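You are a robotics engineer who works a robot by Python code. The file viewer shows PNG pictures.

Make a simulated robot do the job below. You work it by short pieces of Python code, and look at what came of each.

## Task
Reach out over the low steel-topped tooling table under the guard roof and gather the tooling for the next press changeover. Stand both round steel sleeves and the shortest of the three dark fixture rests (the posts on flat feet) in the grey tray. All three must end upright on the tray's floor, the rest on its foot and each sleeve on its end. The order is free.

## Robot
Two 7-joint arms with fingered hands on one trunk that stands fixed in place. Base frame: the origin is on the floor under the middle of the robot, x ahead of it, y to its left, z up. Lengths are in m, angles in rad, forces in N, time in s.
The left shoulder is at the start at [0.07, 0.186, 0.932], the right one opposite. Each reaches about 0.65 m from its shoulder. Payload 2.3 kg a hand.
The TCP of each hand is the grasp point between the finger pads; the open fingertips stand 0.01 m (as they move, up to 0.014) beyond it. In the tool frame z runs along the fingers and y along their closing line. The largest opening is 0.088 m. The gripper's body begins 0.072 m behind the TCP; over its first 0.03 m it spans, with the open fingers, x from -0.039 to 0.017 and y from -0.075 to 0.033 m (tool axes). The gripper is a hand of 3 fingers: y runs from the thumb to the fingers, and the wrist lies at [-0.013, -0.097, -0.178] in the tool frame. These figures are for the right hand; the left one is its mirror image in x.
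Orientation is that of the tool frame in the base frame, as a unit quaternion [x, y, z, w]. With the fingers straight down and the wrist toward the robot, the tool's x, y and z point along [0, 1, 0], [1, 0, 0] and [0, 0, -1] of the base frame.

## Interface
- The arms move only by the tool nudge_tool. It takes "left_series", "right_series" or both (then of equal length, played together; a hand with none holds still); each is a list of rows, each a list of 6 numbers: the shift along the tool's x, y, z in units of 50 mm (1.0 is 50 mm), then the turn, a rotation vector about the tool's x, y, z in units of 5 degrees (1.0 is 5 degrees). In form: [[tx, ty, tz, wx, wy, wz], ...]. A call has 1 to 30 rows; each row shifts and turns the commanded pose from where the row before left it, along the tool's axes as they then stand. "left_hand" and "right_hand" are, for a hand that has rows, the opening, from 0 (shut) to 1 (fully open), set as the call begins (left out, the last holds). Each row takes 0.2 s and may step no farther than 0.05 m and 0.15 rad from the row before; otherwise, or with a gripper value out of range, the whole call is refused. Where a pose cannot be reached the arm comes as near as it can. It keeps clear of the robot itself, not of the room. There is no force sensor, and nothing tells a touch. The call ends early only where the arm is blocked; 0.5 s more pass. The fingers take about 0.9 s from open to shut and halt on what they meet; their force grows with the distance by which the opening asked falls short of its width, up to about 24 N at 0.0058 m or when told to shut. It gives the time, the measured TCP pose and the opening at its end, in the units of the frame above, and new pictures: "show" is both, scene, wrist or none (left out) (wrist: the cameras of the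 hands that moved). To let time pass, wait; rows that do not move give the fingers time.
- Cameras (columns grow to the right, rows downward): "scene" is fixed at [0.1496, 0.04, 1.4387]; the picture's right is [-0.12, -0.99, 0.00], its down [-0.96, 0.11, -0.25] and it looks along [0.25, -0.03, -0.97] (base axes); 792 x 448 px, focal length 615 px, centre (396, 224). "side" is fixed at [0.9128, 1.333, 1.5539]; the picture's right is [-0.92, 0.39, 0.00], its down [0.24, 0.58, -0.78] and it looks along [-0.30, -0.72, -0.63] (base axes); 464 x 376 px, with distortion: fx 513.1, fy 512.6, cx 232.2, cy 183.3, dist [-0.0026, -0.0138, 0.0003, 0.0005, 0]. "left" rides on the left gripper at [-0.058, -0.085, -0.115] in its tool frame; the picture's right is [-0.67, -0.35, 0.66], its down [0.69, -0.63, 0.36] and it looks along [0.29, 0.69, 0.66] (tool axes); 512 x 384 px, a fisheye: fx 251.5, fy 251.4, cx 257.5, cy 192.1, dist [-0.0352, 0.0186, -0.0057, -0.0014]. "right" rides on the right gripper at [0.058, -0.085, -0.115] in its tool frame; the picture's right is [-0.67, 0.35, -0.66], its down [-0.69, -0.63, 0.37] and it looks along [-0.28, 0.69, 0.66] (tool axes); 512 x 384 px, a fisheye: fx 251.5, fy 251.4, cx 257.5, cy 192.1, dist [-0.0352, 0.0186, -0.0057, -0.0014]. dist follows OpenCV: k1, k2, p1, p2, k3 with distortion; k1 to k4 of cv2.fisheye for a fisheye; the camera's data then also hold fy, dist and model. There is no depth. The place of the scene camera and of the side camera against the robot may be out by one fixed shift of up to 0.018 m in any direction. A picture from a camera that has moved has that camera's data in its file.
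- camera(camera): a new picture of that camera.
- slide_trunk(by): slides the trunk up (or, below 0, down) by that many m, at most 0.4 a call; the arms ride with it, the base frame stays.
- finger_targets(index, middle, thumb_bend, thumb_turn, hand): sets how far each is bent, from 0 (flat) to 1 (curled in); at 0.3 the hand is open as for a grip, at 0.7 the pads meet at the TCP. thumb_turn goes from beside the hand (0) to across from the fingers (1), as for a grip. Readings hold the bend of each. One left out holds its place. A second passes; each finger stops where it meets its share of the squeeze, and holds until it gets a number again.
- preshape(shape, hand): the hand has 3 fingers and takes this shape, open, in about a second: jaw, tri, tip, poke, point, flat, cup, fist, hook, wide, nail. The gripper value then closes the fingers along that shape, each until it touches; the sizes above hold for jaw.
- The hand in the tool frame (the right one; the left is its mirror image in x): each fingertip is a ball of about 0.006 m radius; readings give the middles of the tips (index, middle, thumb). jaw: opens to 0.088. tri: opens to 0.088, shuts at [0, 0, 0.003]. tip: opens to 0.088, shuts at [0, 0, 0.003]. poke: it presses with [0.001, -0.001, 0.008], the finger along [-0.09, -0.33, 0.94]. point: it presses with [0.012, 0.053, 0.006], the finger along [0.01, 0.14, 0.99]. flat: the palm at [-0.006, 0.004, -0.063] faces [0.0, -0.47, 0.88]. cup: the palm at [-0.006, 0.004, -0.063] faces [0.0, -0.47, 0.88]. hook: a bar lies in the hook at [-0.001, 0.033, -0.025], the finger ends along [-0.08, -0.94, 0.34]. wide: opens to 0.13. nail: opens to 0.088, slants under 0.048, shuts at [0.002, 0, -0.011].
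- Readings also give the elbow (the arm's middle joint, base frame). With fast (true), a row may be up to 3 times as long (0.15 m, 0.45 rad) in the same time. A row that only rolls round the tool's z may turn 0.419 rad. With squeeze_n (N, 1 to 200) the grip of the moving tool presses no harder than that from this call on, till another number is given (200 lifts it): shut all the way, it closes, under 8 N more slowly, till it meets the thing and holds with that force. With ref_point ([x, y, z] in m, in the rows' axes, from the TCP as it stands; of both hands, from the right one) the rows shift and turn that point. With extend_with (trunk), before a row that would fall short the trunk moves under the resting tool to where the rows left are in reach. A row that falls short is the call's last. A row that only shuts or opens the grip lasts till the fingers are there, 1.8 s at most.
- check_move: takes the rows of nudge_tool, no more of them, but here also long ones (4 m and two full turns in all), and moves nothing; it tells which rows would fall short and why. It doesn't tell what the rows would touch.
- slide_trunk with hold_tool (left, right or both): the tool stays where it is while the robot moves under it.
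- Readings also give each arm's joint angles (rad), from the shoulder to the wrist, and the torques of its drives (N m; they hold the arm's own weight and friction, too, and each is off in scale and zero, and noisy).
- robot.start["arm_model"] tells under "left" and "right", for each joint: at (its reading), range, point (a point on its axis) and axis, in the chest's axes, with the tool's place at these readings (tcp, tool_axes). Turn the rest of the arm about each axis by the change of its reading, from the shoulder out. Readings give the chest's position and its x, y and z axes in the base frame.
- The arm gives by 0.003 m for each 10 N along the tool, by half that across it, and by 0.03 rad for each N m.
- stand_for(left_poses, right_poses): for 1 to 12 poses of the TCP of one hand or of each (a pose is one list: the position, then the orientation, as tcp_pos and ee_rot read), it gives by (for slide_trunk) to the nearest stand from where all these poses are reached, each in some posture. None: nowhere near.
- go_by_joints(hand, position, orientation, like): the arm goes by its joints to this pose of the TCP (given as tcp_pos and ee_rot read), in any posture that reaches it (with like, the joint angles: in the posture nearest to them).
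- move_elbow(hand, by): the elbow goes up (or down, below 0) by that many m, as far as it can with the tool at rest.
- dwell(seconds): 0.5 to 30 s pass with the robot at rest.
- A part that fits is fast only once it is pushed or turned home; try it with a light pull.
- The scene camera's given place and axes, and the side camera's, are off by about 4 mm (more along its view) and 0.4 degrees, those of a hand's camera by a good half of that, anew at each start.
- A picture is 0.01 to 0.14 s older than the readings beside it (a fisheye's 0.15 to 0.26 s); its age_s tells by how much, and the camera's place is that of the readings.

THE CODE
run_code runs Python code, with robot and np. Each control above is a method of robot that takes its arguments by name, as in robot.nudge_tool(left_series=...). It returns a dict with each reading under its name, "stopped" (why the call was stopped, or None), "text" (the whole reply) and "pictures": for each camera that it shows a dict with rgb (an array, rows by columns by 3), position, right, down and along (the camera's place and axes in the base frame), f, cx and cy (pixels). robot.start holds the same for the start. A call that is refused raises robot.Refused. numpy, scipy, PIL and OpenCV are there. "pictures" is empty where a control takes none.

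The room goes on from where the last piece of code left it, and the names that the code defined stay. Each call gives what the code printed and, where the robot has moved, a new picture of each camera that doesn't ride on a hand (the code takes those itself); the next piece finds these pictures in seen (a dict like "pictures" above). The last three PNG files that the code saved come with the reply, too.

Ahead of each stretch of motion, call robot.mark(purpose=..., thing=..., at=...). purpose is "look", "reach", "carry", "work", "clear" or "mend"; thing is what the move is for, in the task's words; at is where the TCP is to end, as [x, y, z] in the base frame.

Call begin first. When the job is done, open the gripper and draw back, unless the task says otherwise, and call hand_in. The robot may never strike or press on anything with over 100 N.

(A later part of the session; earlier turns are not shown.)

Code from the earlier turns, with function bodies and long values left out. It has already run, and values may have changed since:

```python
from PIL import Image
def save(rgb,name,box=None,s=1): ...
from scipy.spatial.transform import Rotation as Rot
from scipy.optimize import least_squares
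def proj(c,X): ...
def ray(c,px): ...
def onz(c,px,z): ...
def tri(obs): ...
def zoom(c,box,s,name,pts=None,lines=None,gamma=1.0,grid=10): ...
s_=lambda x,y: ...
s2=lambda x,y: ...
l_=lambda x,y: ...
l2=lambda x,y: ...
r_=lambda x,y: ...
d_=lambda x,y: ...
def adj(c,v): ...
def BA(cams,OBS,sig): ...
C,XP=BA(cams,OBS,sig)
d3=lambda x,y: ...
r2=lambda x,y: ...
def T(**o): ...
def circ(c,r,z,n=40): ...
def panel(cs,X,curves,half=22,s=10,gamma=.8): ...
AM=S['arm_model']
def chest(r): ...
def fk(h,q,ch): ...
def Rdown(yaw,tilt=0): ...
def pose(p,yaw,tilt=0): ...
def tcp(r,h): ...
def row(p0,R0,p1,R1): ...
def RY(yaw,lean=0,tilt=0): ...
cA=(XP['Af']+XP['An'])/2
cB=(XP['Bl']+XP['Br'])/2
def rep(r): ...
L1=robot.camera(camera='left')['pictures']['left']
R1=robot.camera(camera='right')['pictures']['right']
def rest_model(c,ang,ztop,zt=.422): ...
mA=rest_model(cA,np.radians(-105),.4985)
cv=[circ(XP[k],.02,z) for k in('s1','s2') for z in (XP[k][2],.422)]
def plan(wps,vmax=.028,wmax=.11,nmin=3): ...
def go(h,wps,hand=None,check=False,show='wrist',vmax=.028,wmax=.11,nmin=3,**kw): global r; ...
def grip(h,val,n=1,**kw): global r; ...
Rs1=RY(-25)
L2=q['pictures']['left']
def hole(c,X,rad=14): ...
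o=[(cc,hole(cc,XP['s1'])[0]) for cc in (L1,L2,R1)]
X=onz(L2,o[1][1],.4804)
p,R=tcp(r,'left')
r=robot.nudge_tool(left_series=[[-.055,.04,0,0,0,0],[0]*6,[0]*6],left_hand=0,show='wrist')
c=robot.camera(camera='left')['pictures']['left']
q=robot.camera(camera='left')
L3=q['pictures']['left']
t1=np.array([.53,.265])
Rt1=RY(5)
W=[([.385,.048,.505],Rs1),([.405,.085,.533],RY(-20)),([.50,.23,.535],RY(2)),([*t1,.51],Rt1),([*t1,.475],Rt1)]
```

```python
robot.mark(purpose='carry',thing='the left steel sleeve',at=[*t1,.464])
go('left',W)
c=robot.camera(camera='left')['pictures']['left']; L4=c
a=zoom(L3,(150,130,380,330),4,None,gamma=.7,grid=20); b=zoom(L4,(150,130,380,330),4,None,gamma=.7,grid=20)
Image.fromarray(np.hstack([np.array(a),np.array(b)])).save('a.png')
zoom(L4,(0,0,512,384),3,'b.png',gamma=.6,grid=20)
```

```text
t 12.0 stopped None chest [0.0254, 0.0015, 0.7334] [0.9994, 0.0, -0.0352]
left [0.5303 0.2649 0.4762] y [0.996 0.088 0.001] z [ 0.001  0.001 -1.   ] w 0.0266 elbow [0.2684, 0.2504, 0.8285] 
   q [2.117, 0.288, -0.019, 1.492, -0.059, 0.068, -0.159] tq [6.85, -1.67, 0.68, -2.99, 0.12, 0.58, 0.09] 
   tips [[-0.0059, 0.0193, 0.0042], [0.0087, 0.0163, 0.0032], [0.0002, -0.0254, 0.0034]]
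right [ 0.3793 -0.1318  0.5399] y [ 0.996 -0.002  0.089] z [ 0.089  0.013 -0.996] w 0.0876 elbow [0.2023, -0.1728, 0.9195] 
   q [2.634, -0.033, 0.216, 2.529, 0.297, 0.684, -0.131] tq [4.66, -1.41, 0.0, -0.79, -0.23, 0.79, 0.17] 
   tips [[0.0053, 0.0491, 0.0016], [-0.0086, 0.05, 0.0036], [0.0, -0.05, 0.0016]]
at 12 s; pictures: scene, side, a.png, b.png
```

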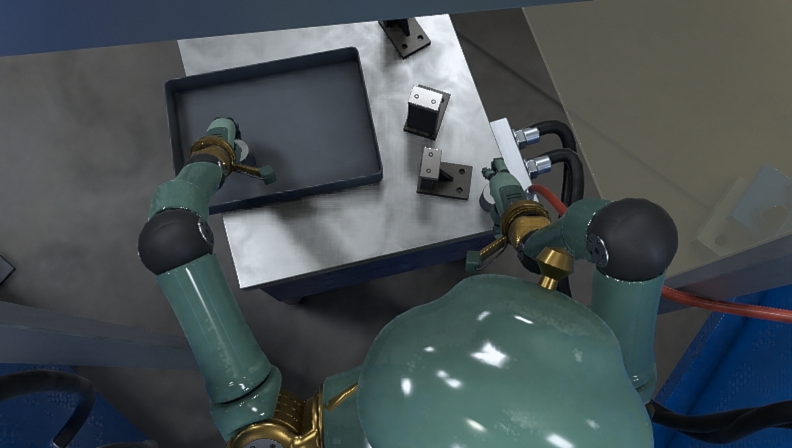

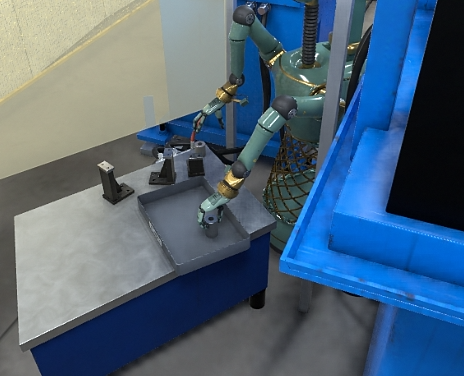

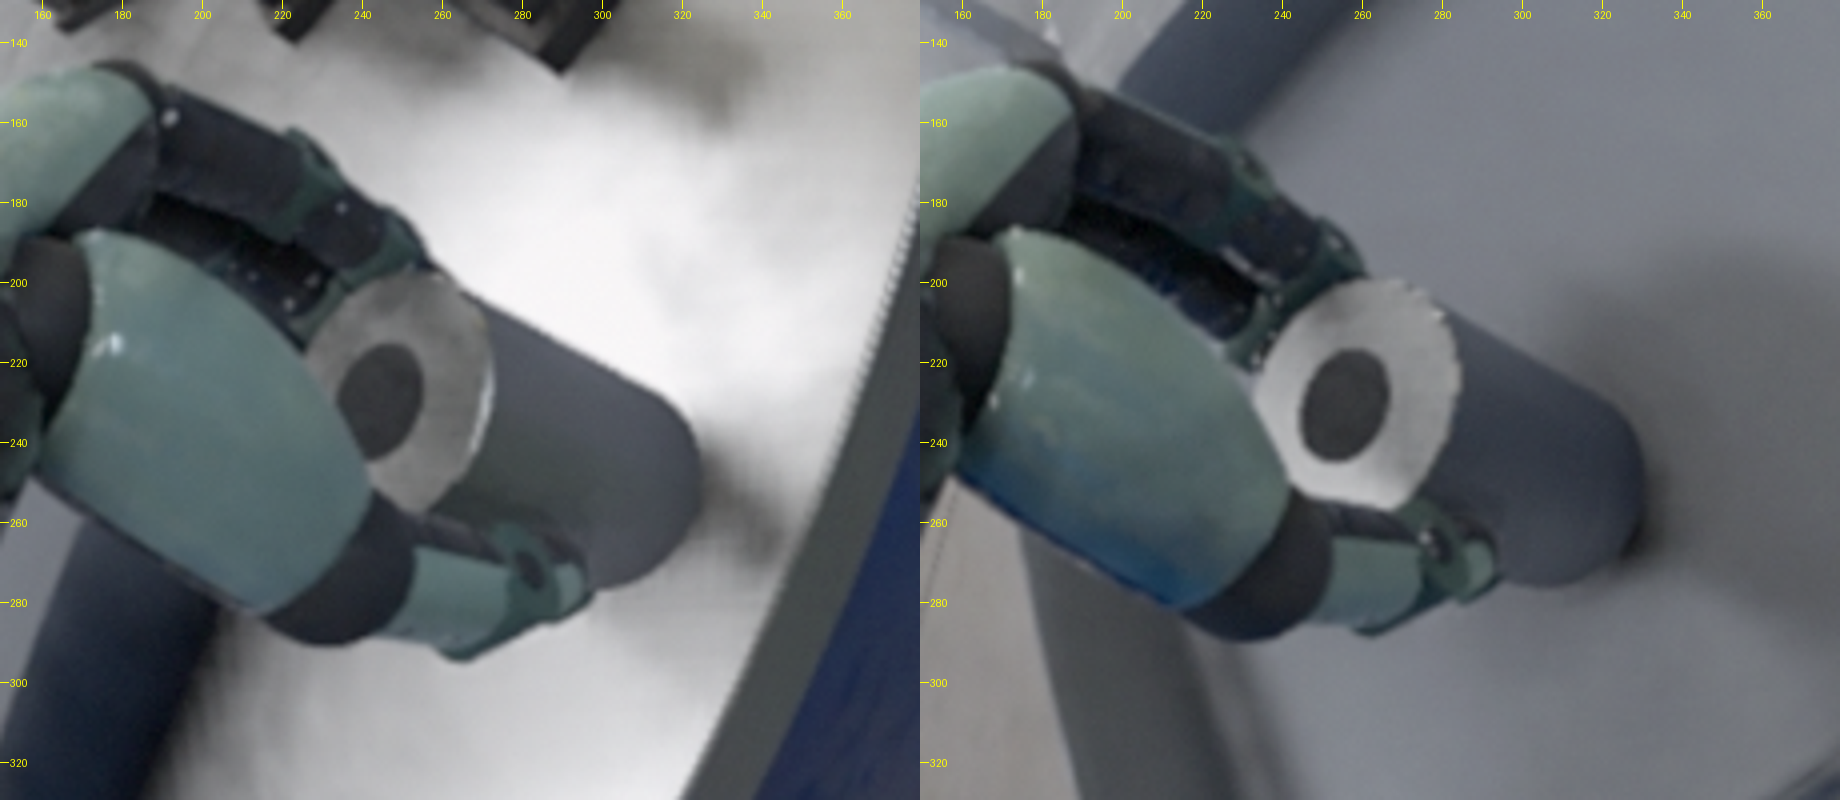

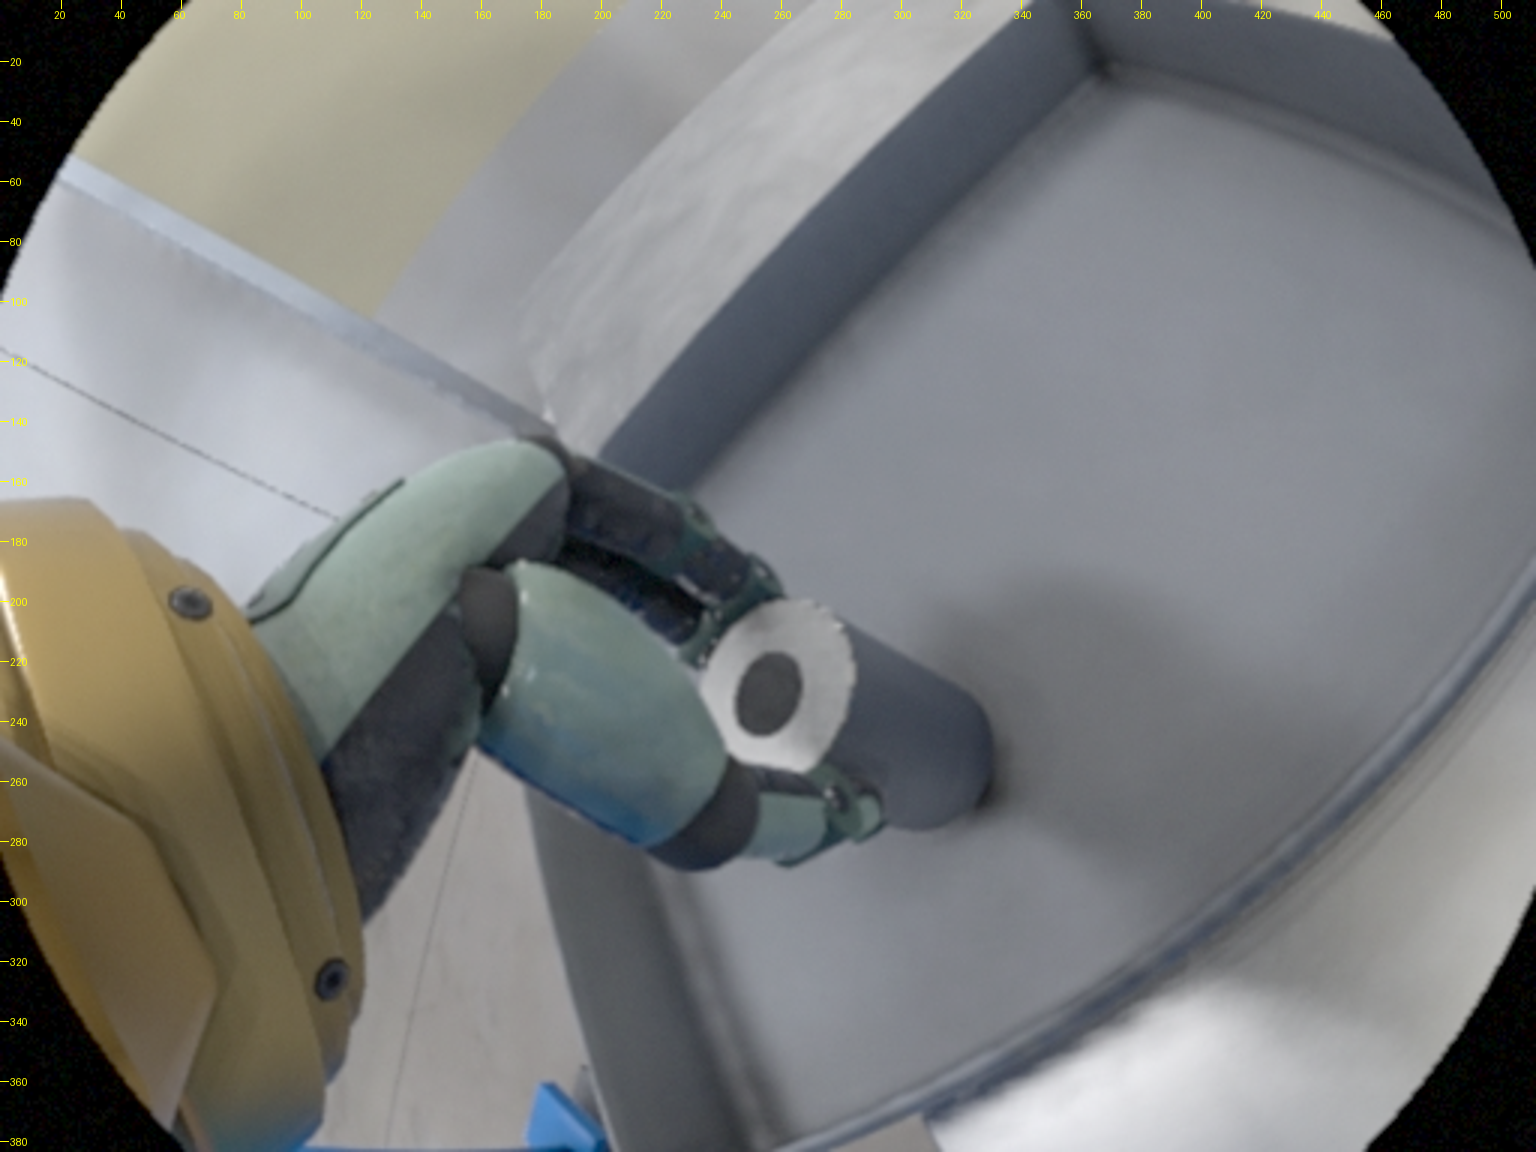

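```python
def fixed(k,pic): c=dict(C[k]); c['rgb']=pic['rgb']; return c
Sx=fixed('S',seen['scene']); Dx=fixed('D',seen['side'])
p,R=tcp(r,'left')
print(robot.check_move(left_series=[[0]*6])['text'])
def cyl(top,ax,hgt,rad=.02):
    ax=np.array(ax,float); ax/=np.linalg.norm(ax); e1=np.cross(ax,[1,0,0]); e1/=np.linalg.norm(e1); e2=np.cross(ax,e1); a=np.linspace(0,2*np.pi,60)[:,None]
    ring=np.cos(a)*e1+np.sin(a)*e2
    return [top+rad*ring,top+.0087*ring,top-hgt*ax+rad*ring]
h3,n3=hole(L3,onz(L3,(245,230),.48)); h4,n4=hole(L4,onz(L4,(255,231),.49)); print(h3,n3,h4,n4)
for z in (.48,.485,.49,.495): X=onz(L4,h4,z); print(z,X.round(4),(R.T@(X-p)).round(4),proj(Sx,X).round(1),proj(Dx,X).round(1))
top=onz(L4,h4,.489); cs=cyl(top,[0,0,1],.0585)
tips=[p+R@np.array(f) for f in r['left_fingertips']]
a=np.hstack([panel([L4],top-[0,0,.02],cs,half=56,s=5),panel([Sx,Dx],top-[0,0,.02],cs,half=28,s=10)])
b=np.hstack([panel([L4],top-[0,0,.02],[],half=56,s=5),panel([Sx,Dx],top-[0,0,.02],[],half=28,s=10)])
Image.fromarray(np.vstack([a,b])).save('a.png')
```

```text
every row is in reach
left fingertips at the last pose, as now bent (base frame): [[0.55, 0.26, 0.475], [0.547, 0.275, 0.475], [0.505, 0.262, 0.474]]
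[244.90191898 229.30703625] 469 [255.96881092 230.61988304] 513
0.48 [0.5379 0.2675 0.48  ] [ 0.0019  0.0078 -0.0038] [[233.9 147.5]] [[209.1 221.7]]
0.485 [0.5339 0.2643 0.485 ] [-0.0009  0.0036 -0.0088] [[235.2 148.4]] [[209.9 219.4]]
0.49 [0.53   0.2611 0.49  ] [-0.0037 -0.0007 -0.0138] [[236.5 149.4]] [[210.7 217.2]]
0.495 [0.526 0.258 0.495] [-0.0065 -0.0049 -0.0188] [[237.8 150.4]] [[211.5 215. ]]
at 12 s; pictures: scene, side, a.png
```

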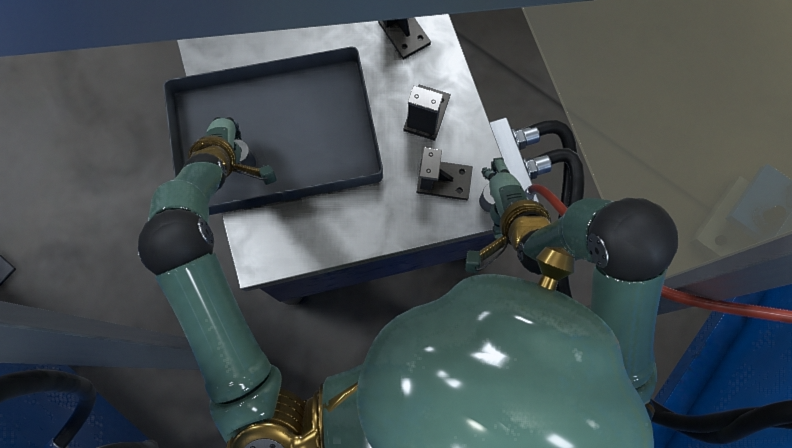

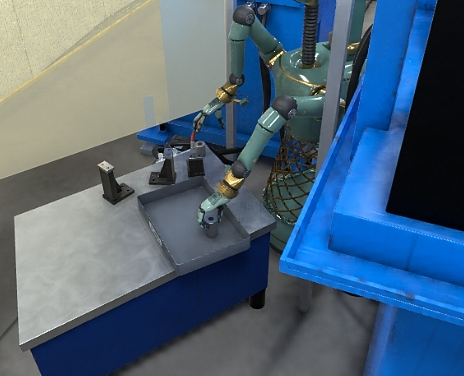

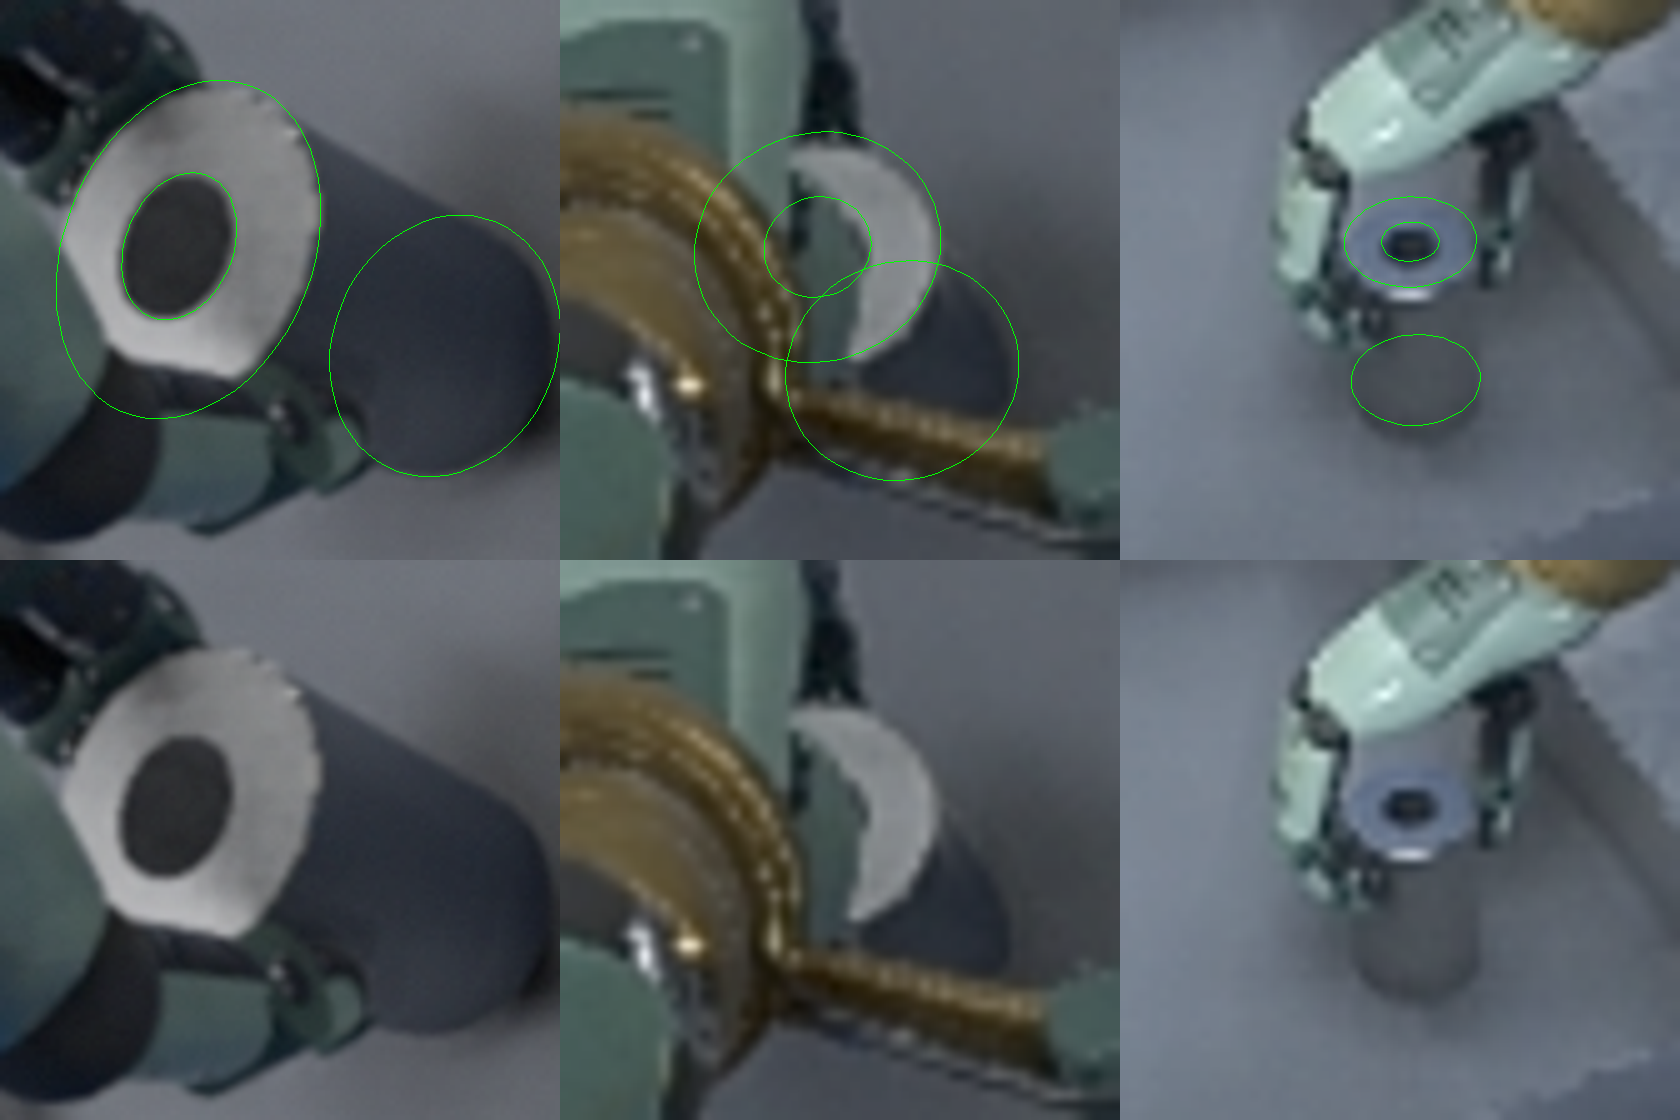

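```python
r=robot.nudge_tool(left_series=[[0,0,.08,0,0,0],[0,0,.05,0,0,0],[0,0,.02,0,0,0]],show='wrist'); rep(r)
L5=robot.camera(camera='left')['pictures']['left']
h5,n5=hole(L5,onz(L5,(255,231),.483)); print(h4,h5,n5)
a=zoom(L4,(150,130,380,330),4,None,gamma=.7,grid=20); b=zoom(L5,(150,130,380,330),4,None,gamma=.7,grid=20)
Image.fromarray(np.hstack([np.array(a),np.array(b)])).save('a.png')
```

```text
t 13.2 stopped None chest [0.0252, 0.0007, 0.7329] [0.9995, 0.0003, -0.0325]
left [0.529  0.2639 0.4728] y [ 0.997  0.083 -0.003] z [-0.003  0.003 -1.   ] w 0.0268 elbow [0.2702, 0.2547, 0.8194] 
   q [2.094, 0.291, -0.01, 1.468, -0.061, 0.058, -0.161] tq [4.53, -0.65, 0.9, -2.08, -0.03, 0.44, 0.03] 
   tips [[-0.0059, 0.0193, 0.0042], [0.0083, 0.0159, 0.0034], [-0.0019, -0.0263, 0.002]]
right [ 0.379  -0.1321  0.5399] y [0.996 0.001 0.09 ] z [ 0.09   0.011 -0.996] w 0.0876 elbow [0.1995, -0.1729, 0.919] 
   q [2.628, -0.035, 0.215, 2.522, 0.298, 0.679, -0.131] tq [4.75, -1.74, 0.15, -0.99, -0.2, 0.73, 0.18] 
   tips [[0.0053, 0.0491, 0.0016], [-0.0086, 0.05, 0.0036], [0.0, -0.05, 0.0016]]
[255.96881092 230.61988304] [255.21470019 229.67117988] 517
at 13 s; pictures: scene, side, a.png
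```

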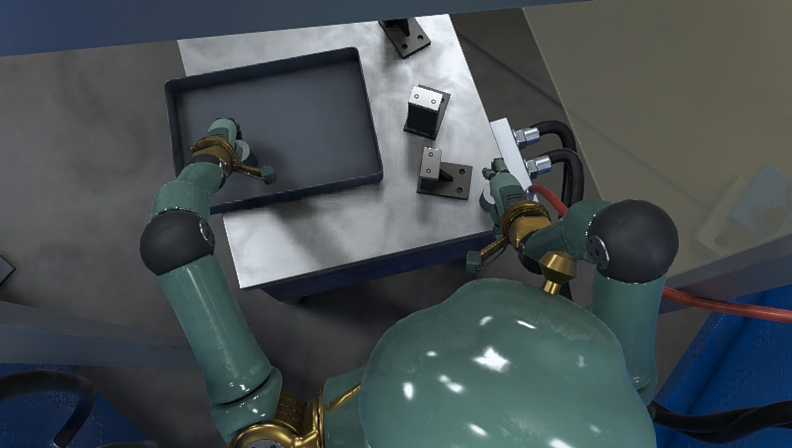

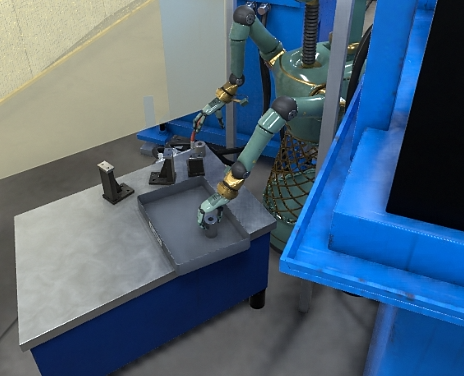

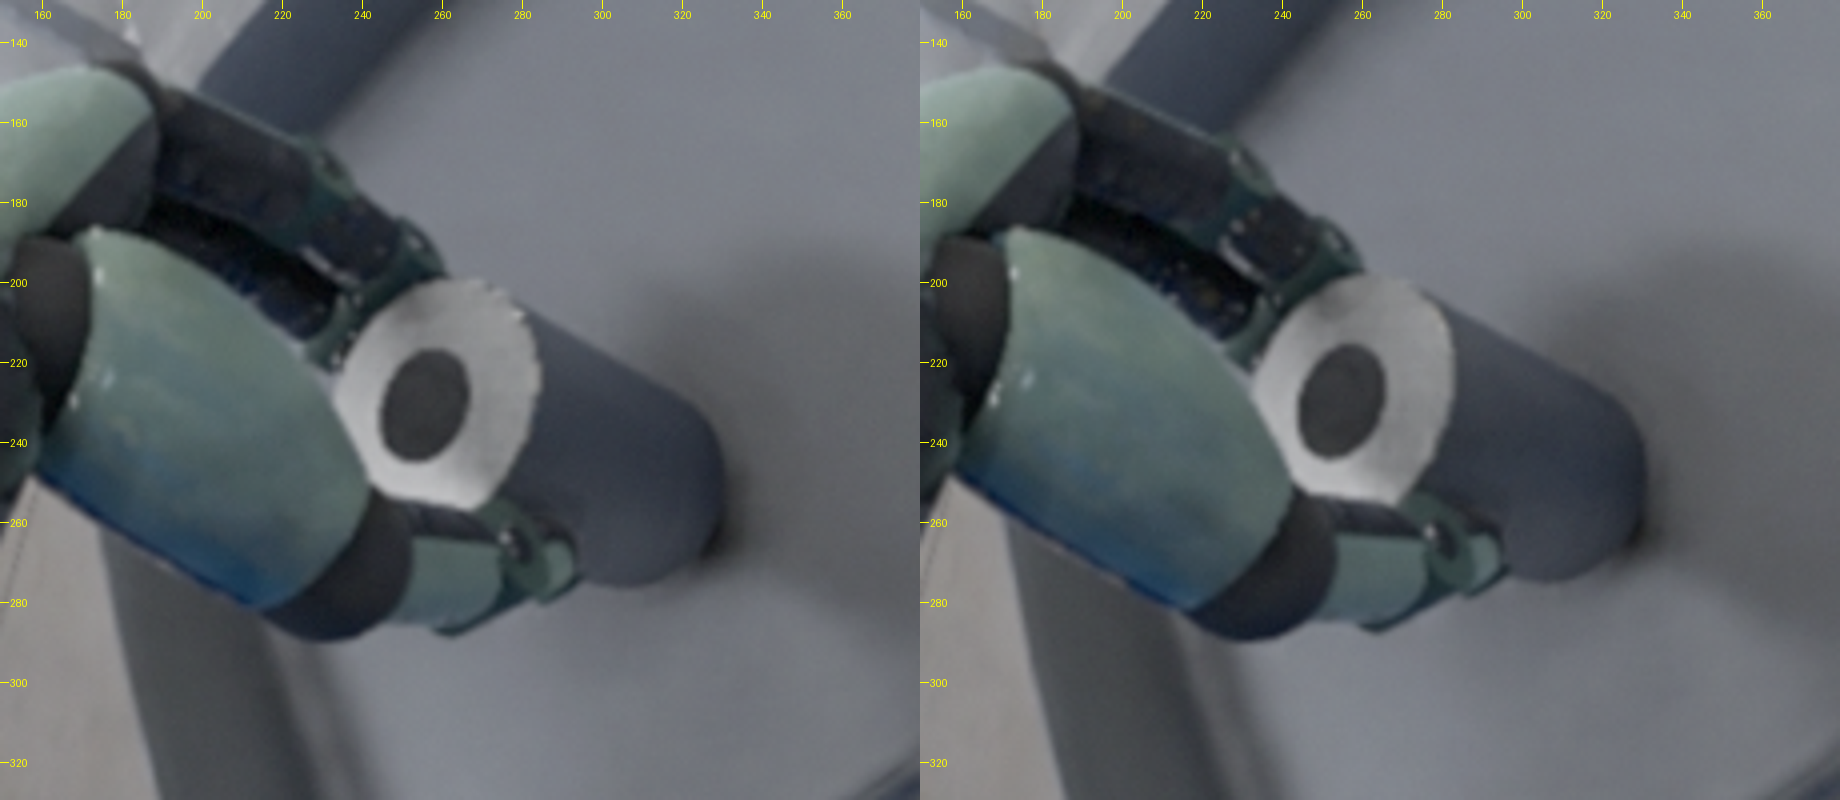

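```python
robot.mark(purpose='clear',thing='the left steel sleeve',at=[.50,.235,.565])
grip('left',.75)
print(robot.check_move(left_series=[[0]*6])['text'])
L6=robot.camera(camera='left')['pictures']['left']
zoom(L6,(150,130,380,330),4,'a.png',gamma=.7,grid=20)
```

```text
t 14.6 stopped None chest [0.0252, 0.0009, 0.7331] [0.9994, 0.0, -0.0339]
left [0.5311 0.2625 0.4696] y [0.996 0.086 0.003] z [ 0.003  0.    -1.   ] w 0.0666 elbow [0.2732, 0.2542, 0.819] 
   q [2.087, 0.293, -0.009, 1.471, -0.059, 0.07, -0.161] tq [5.2, -0.93, 0.41, -1.77, 0.03, 0.29, 0.05] 
   tips [[-0.0047, 0.039, 0.0031], [0.0102, 0.0381, 0.0031], [0.0004, -0.0409, 0.0031]]
right [ 0.3791 -0.1319  0.54  ] y [0.996 0.001 0.09 ] z [ 0.09   0.011 -0.996] w 0.0876 elbow [0.1995, -0.1747, 0.9193] 
   q [2.632, -0.035, 0.216, 2.525, 0.298, 0.681, -0.131] tq [4.56, -1.43, 0.17, -0.93, -0.19, 0.8, 0.17] 
   tips [[0.0053, 0.0491, 0.0016], [-0.0086, 0.05, 0.0036], [0.0, -0.05, 0.0016]]
every row is in reach
left fingertips at the last pose, as now bent (base frame): [[0.57, 0.263, 0.466], [0.569, 0.277, 0.467], [0.491, 0.261, 0.467]]
at 15 s; pictures: scene, side, a.png
```

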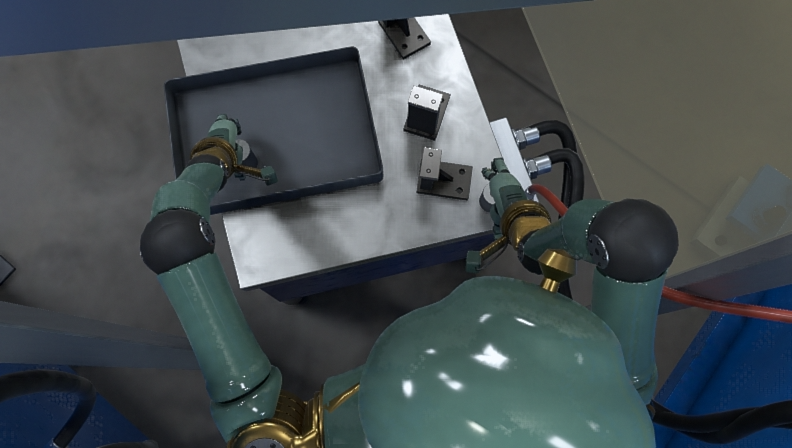

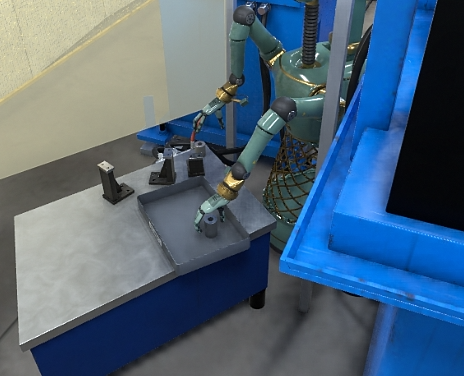

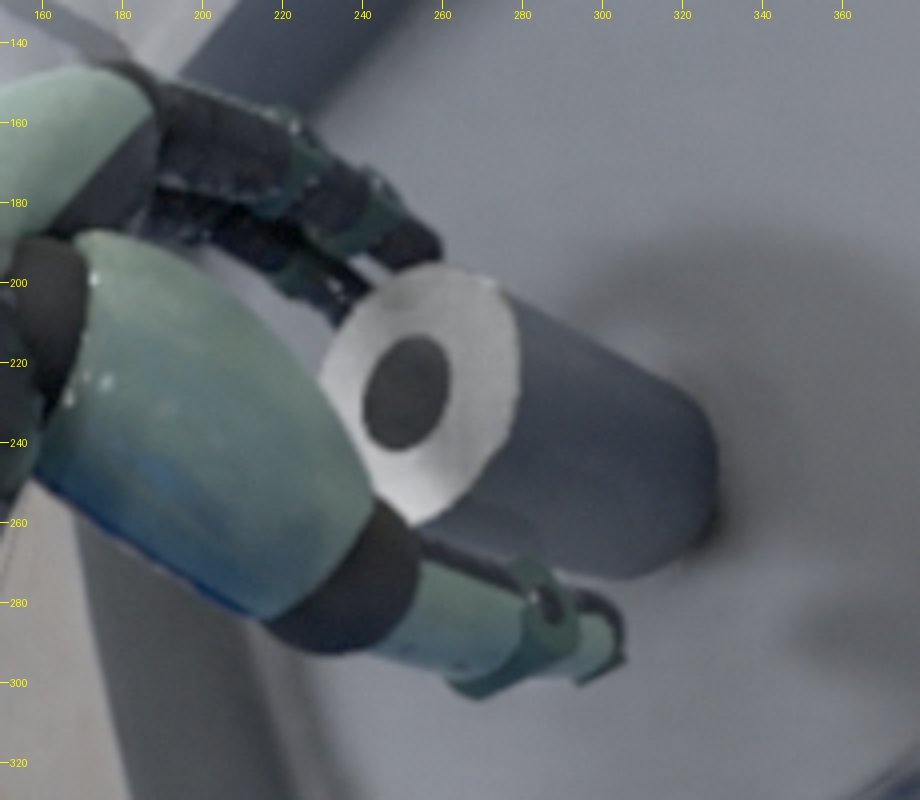

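```python
uA=np.array([np.cos(np.radians(-104.8)),np.sin(np.radians(-104.8)),0]); wA=np.array([-uA[1],uA[0],0])
gA=np.array([cA[0],cA[1],0])+.003*uA-.002*wA; RA=RY(-104.8,20); print(gA)
pL,RL=tcp(r,'left'); pR,RR=tcp(r,'right')
WL=[(pL,RL),(pL+[0,0,.042],RL),(np.array([.515,.21,.548]),RY(-12,3)),(np.array([.478,.03,.552]),RY(-88,17)),(gA+[0,0,.543],RA),(gA+[0,0,.522],RA)]
rowsL,outL=plan(WL,.03,.12)
rowsR,outR=plan([(pR,RR),(np.array([.485,-.195,.695]),RR)],.026,.1)
print(len(rowsL),len(rowsR),np.radians(5)*np.linalg.norm(np.array(rowsL)[:,3:],axis=1).max(),.05*np.linalg.norm(np.array(rowsL)[:,:3],axis=1).max())
rowsR=rowsR+[[0]*6]*(len(rowsL)-len(rowsR))
print(np.array([o[0] for o in outL]).round(3).tolist())
print(robot.check_move(left_series=rowsL,right_series=rowsR)['text'])
print(robot.check_move(left_series=rowsL+[row(gA+[0,0,.522],RA,gA+[0,0,.48],RA)])['text'])
def ikpath(h,out,q0,ch):
    q=np.array(q0); lo,hi=np.array(AM[h]['range']).T; res=[]
    for p,R in out:
        p=np.array(p)-[.02,0,-.01]; 
        def f(x):
            a,B,_=fk(h,x,ch); return np.r_[(a-p)*100,Rot.from_matrix(B.T@R).as_rotvec()*30,(x-q)*.3]
        q=least_squares(f,np.clip(q,lo+1e-3,hi-1e-3),bounds=(lo,hi)).x
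        res.append((q.copy(),fk(h,q,ch)[2][3]))
    return res
for q_,e in ikpath('left',outL,r['left_joint angles'],chest(r))[::3]: print(q_.round(2),e.round(3))
for q_,e in ikpath('right',outR,r['right_joint angles'],chest(r))[::3]: print(q_.round(2),e.round(3))
```

```text
[ 0.46802775 -0.04914016  0.        ]
21 11 0.14101098953084598 0.037329493533085546
[[0.531, 0.262, 0.47], [0.531, 0.262, 0.481], [0.531, 0.262, 0.504], [0.529, 0.256, 0.525], [0.521, 0.23, 0.542], [0.514, 0.207, 0.548], [0.51, 0.19, 0.549], [0.506, 0.174, 0.55], [0.503, 0.159, 0.55], [0.499, 0.145, 0.551], [0.496, 0.131, 0.551], [0.493, 0.117, 0.551], [0.491, 0.103, 0.552], [0.488, 0.088, 0.552], [0.485, 0.071, 0.552], [0.482, 0.053, 0.552], [0.478, 0.032, 0.552], [0.474, 0.001, 0.551], [0.47, -0.036, 0.548], [0.468, -0.049, 0.543], [0.468, -0.049, 0.528], [0.468, -0.049, 0.522]]
every row is in reach
left fingertips at the last pose, as now bent (base frame): [[0.454, -0.084, 0.516], [0.467, -0.088, 0.522], [0.478, -0.009, 0.519]]
right fingertips at the last pose, as now bent (base frame): [[0.532, -0.192, 0.695], [0.534, -0.206, 0.694], [0.434, -0.197, 0.687]]
every row is in reach
left fingertips at the last pose, as now bent (base frame): [[0.454, -0.084, 0.474], [0.467, -0.088, 0.48], [0.478, -0.009, 0.477]]
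[ 2.05  0.28 -0.01  1.41 -0.05  0.01 -0.15] [0.269 0.25  0.813]
[ 2.25  0.25 -0.03  1.49 -0.06 -0.1  -0.16] [0.251 0.245 0.852]
[ 2.36  0.27  0.13  1.62 -0.21 -0.14 -0.36] [0.236 0.245 0.872]
[ 2.33  0.35  0.31  1.64 -0.36 -0.19 -0.57] [0.237 0.257 0.865]
[ 2.24  0.41  0.52  1.62 -0.48 -0.29 -0.82] [0.244 0.268 0.848]
[ 2.1   0.41  0.75  1.54 -0.53 -0.44 -1.09] [0.259 0.263 0.826]
[ 1.91  0.2   0.98  1.3  -0.53 -0.61 -1.36] [0.283 0.214 0.796]
[ 1.82  0.15  1.    1.24 -0.55 -0.59 -1.42] [0.289 0.203 0.776]
[ 2.65 -0.04  0.21  2.48  0.31  0.59 -0.15] [ 0.192 -0.17   0.922]
[ 2.79 -0.01  0.12  2.36  0.29  0.32 -0.21] [ 0.165 -0.18   0.938]
[ 2.88 -0.    0.    2.11  0.26 -0.03 -0.25] [ 0.146 -0.185  0.946]
[ 2.86  0.01 -0.08  1.8   0.23 -0.33 -0.26] [ 0.15  -0.189  0.945]
at 15 s; pictures: scene, side
```

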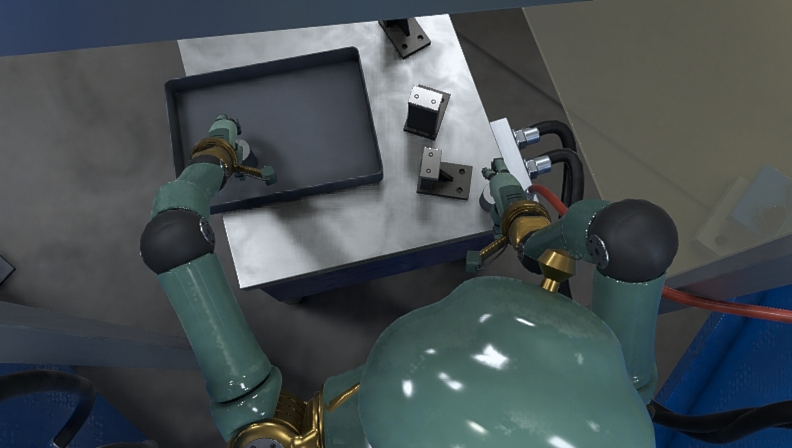

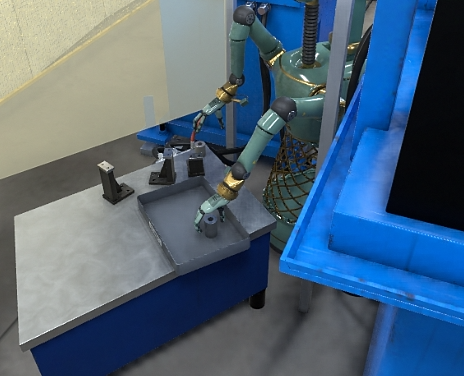

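```python
WL=[(pL,RL),(pL+[0,0,.04],RL),(np.array([.515,.205,.546]),RY(-5,2)),(np.array([.49,.09,.552]),RY(-40,9)),(np.array([.474,0.,.551]),RY(-85,17)),(gA+[0,0,.54],RA),(gA+[0,0,.522],RA)]
rowsL,outL=plan(WL,.03,.115)
rowsR,outR=plan([(pR,RR),(np.array([.505,-.195,.685]),RR)],.024,.1)
print(len(rowsL),len(rowsR),np.radians(5)*np.linalg.norm(np.array(rowsL)[:,3:],axis=1).max())
rowsR=rowsR+[[0]*6]*(len(rowsL)-len(rowsR))
print([e.round(3).tolist() for q_,e in ikpath('left',outL,r['left_joint angles'],chest(r))[::3]])
t=robot.check_move(left_series=rowsL,right_series=rowsR)['text']; print(t)
assert t.startswith('every row')
robot.mark(purpose='reach',thing='the shortest fixture rest',at=[float(gA[0]),float(gA[1]),.483])
r=robot.nudge_tool(left_series=rowsL,right_series=rowsR,show='none'); rep(r)
L7=robot.camera(camera='left')['pictures']['left']; R7=robot.camera(camera='right')['pictures']['right']
zoom(L7,(0,0,512,384),3,'a.png',lines=[proj(L7,q) for q in mA],gamma=.6,grid=20)
zoom(R7,(0,0,512,384),3,'b.png',lines=[proj(R7,q) for q in mA],gamma=.6,grid=20)
```

```text
23 11 0.14147810542352207
[[0.269, 0.25, 0.813], [0.252, 0.242, 0.851], [0.238, 0.212, 0.88], [0.236, 0.204, 0.882], [0.244, 0.21, 0.873], [0.256, 0.224, 0.853], [0.271, 0.227, 0.822], [0.287, 0.205, 0.785]]
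every row is in reach
left fingertips at the last pose, as now bent (base frame): [[0.454, -0.084, 0.516], [0.467, -0.088, 0.522], [0.478, -0.009, 0.518]]
right fingertips at the last pose, as now bent (base frame): [[0.552, -0.192, 0.686], [0.554, -0.206, 0.685], [0.454, -0.197, 0.678]]
t 20.3 stopped None chest [0.0261, 0.0002, 0.7336] [0.9994, 0.0001, -0.0342]
left [ 0.4665 -0.0476  0.5218] y [-0.261 -0.965 -0.001] z [ 0.326 -0.087 -0.941] w 0.0658 elbow [0.294, 0.2108, 0.7824] 
   q [1.847, 0.19, 1.004, 1.335, -0.628, -0.538, -1.356] tq [4.74, 0.98, 2.62, -1.08, 0.19, 0.14, 0.02] 
   tips [[-0.0047, 0.039, 0.0031], [0.0102, 0.0381, 0.0031], [0.0004, -0.0409, 0.0031]]
right [ 0.5041 -0.197   0.6842] y [0.996 0.001 0.088] z [ 0.088  0.014 -0.996] w 0.0876 elbow [0.1636, -0.1979, 0.9404] 
   q [2.817, 0.03, -0.082, 1.728, 0.218, -0.326, -0.264] tq [5.74, -2.25, -0.07, -2.34, -0.09, 0.75, 0.14] 
   tips [[0.0053, 0.0491, 0.0016], [-0.0086, 0.05, 0.0036], [0.0, -0.05, 0.0016]]
at 20 s; pictures: scene, side, a.png, b.png
```

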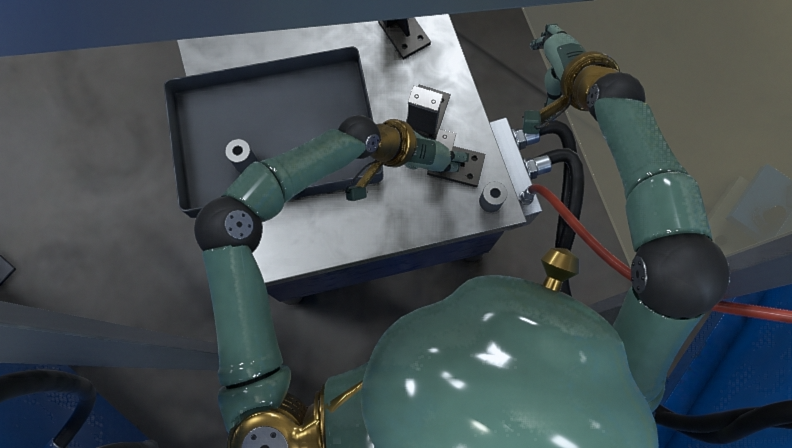

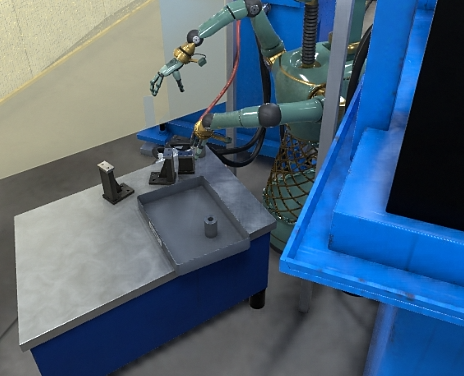

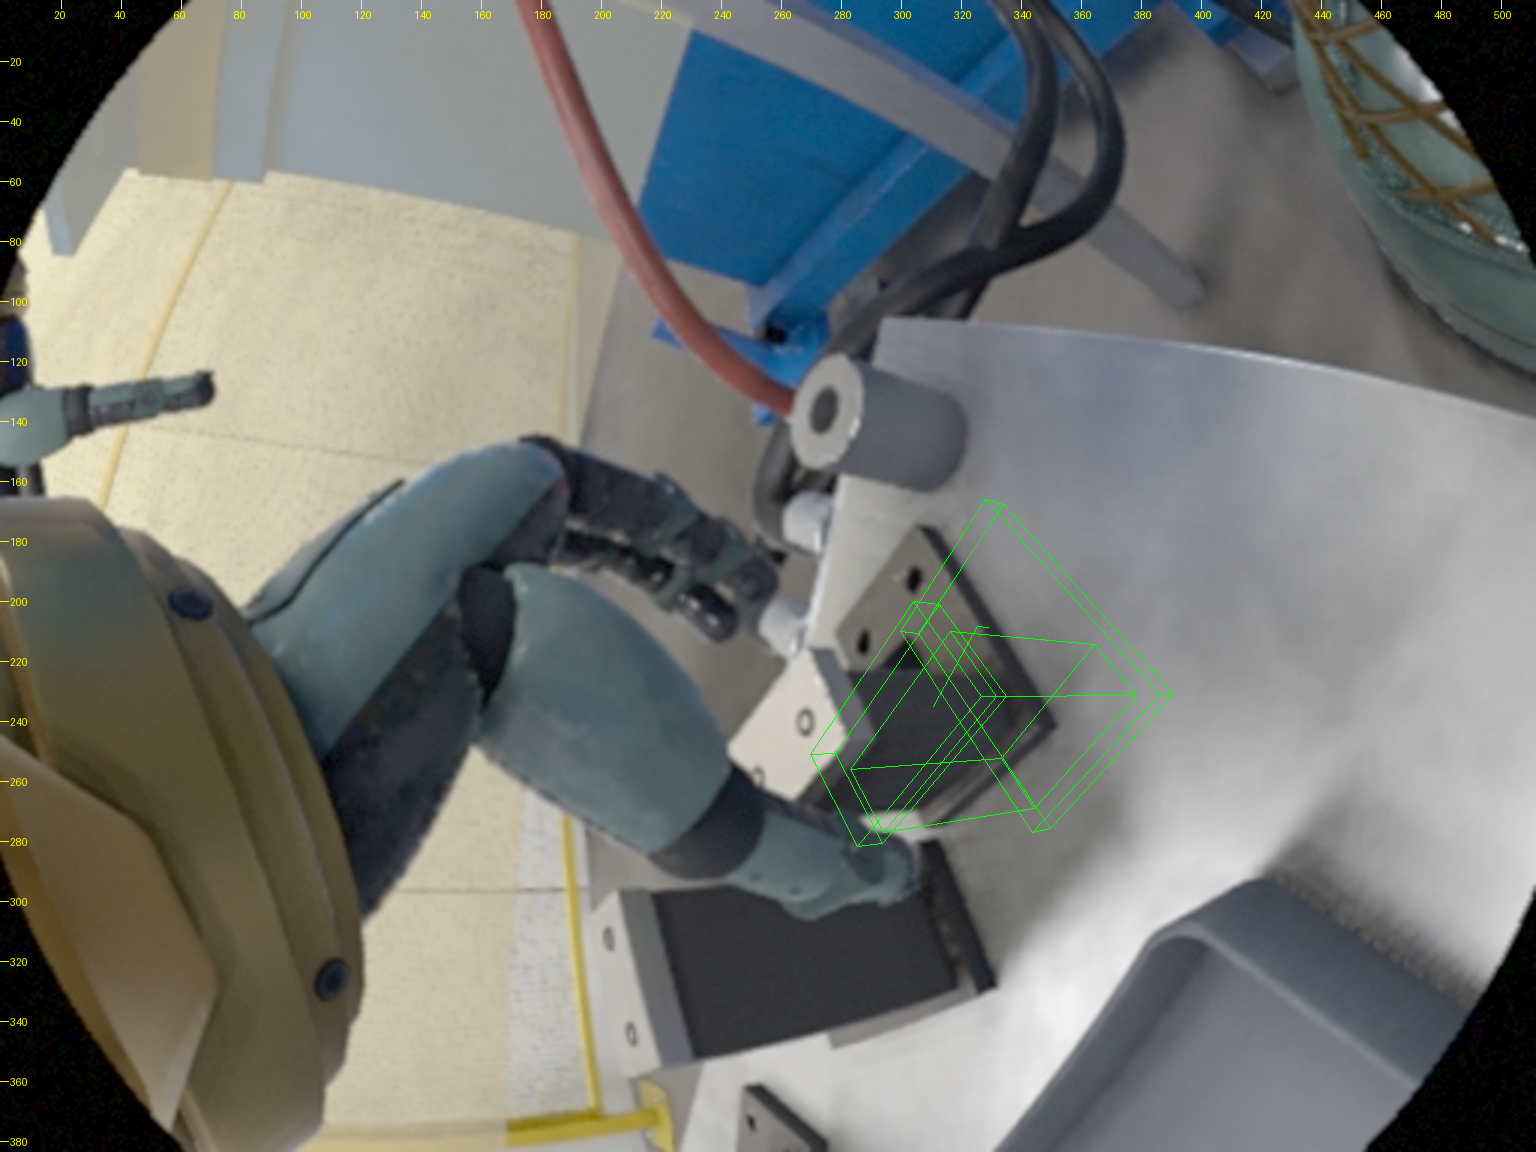

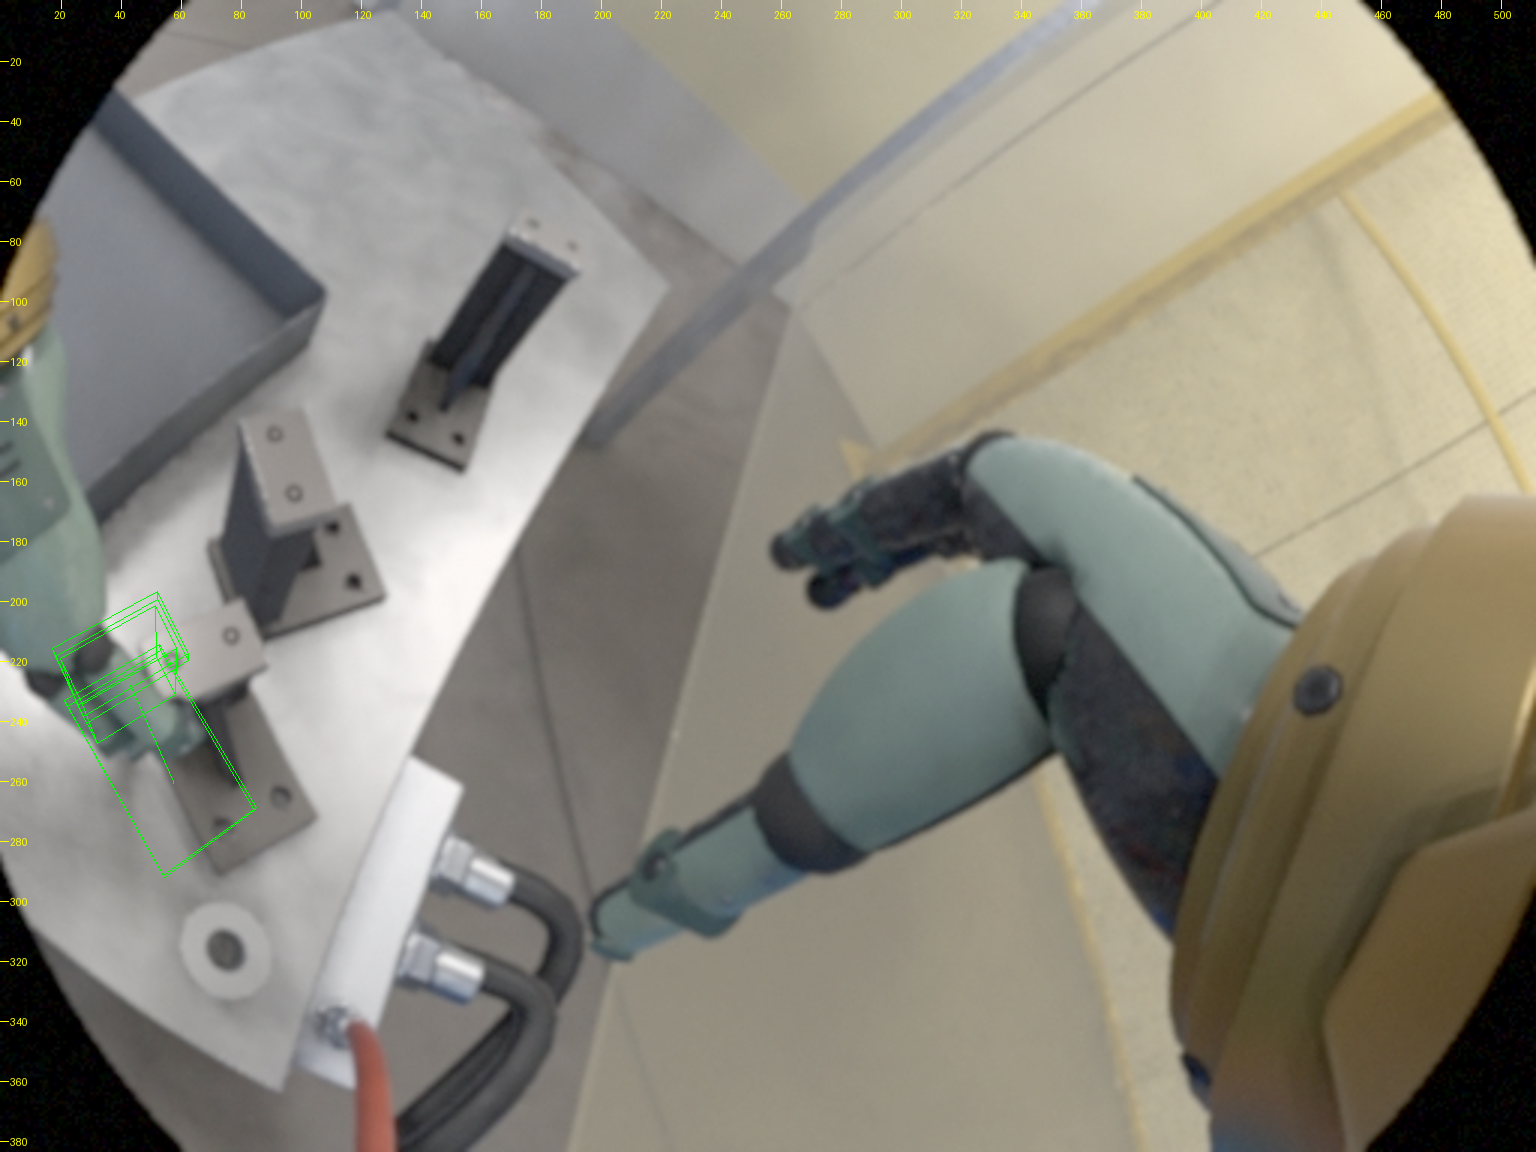

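```python
Sx=fixed('S',robot.camera(camera='scene')['pictures']['scene']); Dx=fixed('D',robot.camera(camera='side')['pictures']['side'])
L7b=robot.camera(camera='left')['pictures']['left']; print(np.abs(L7b['rgb'].astype(float)-L7['rgb']).mean(), L7b['position'],L7['position']); L7=L7b
mB=rest_model(cB,np.radians(-25),.539)
zoom(Sx,(385,70,525,225),8,'a.png',lines=[proj(Sx,q) for q in mB+cv[2:]],gamma=.6)
zoom(L7,(190,110,370,360),5,'b.png',lines=[proj(L7,q) for q in mB+cv[2:]],gamma=.6)
zoom(R7,(20,125,150,340),6,'c.png',lines=[proj(R7,q) for q in mB+cv[2:]],gamma=.6)
```

```text
4.189129299587673 [0.398  0.0581 0.6109] [0.398  0.0581 0.6109]
at 20 s; pictures: a.png, b.png, c.png
```

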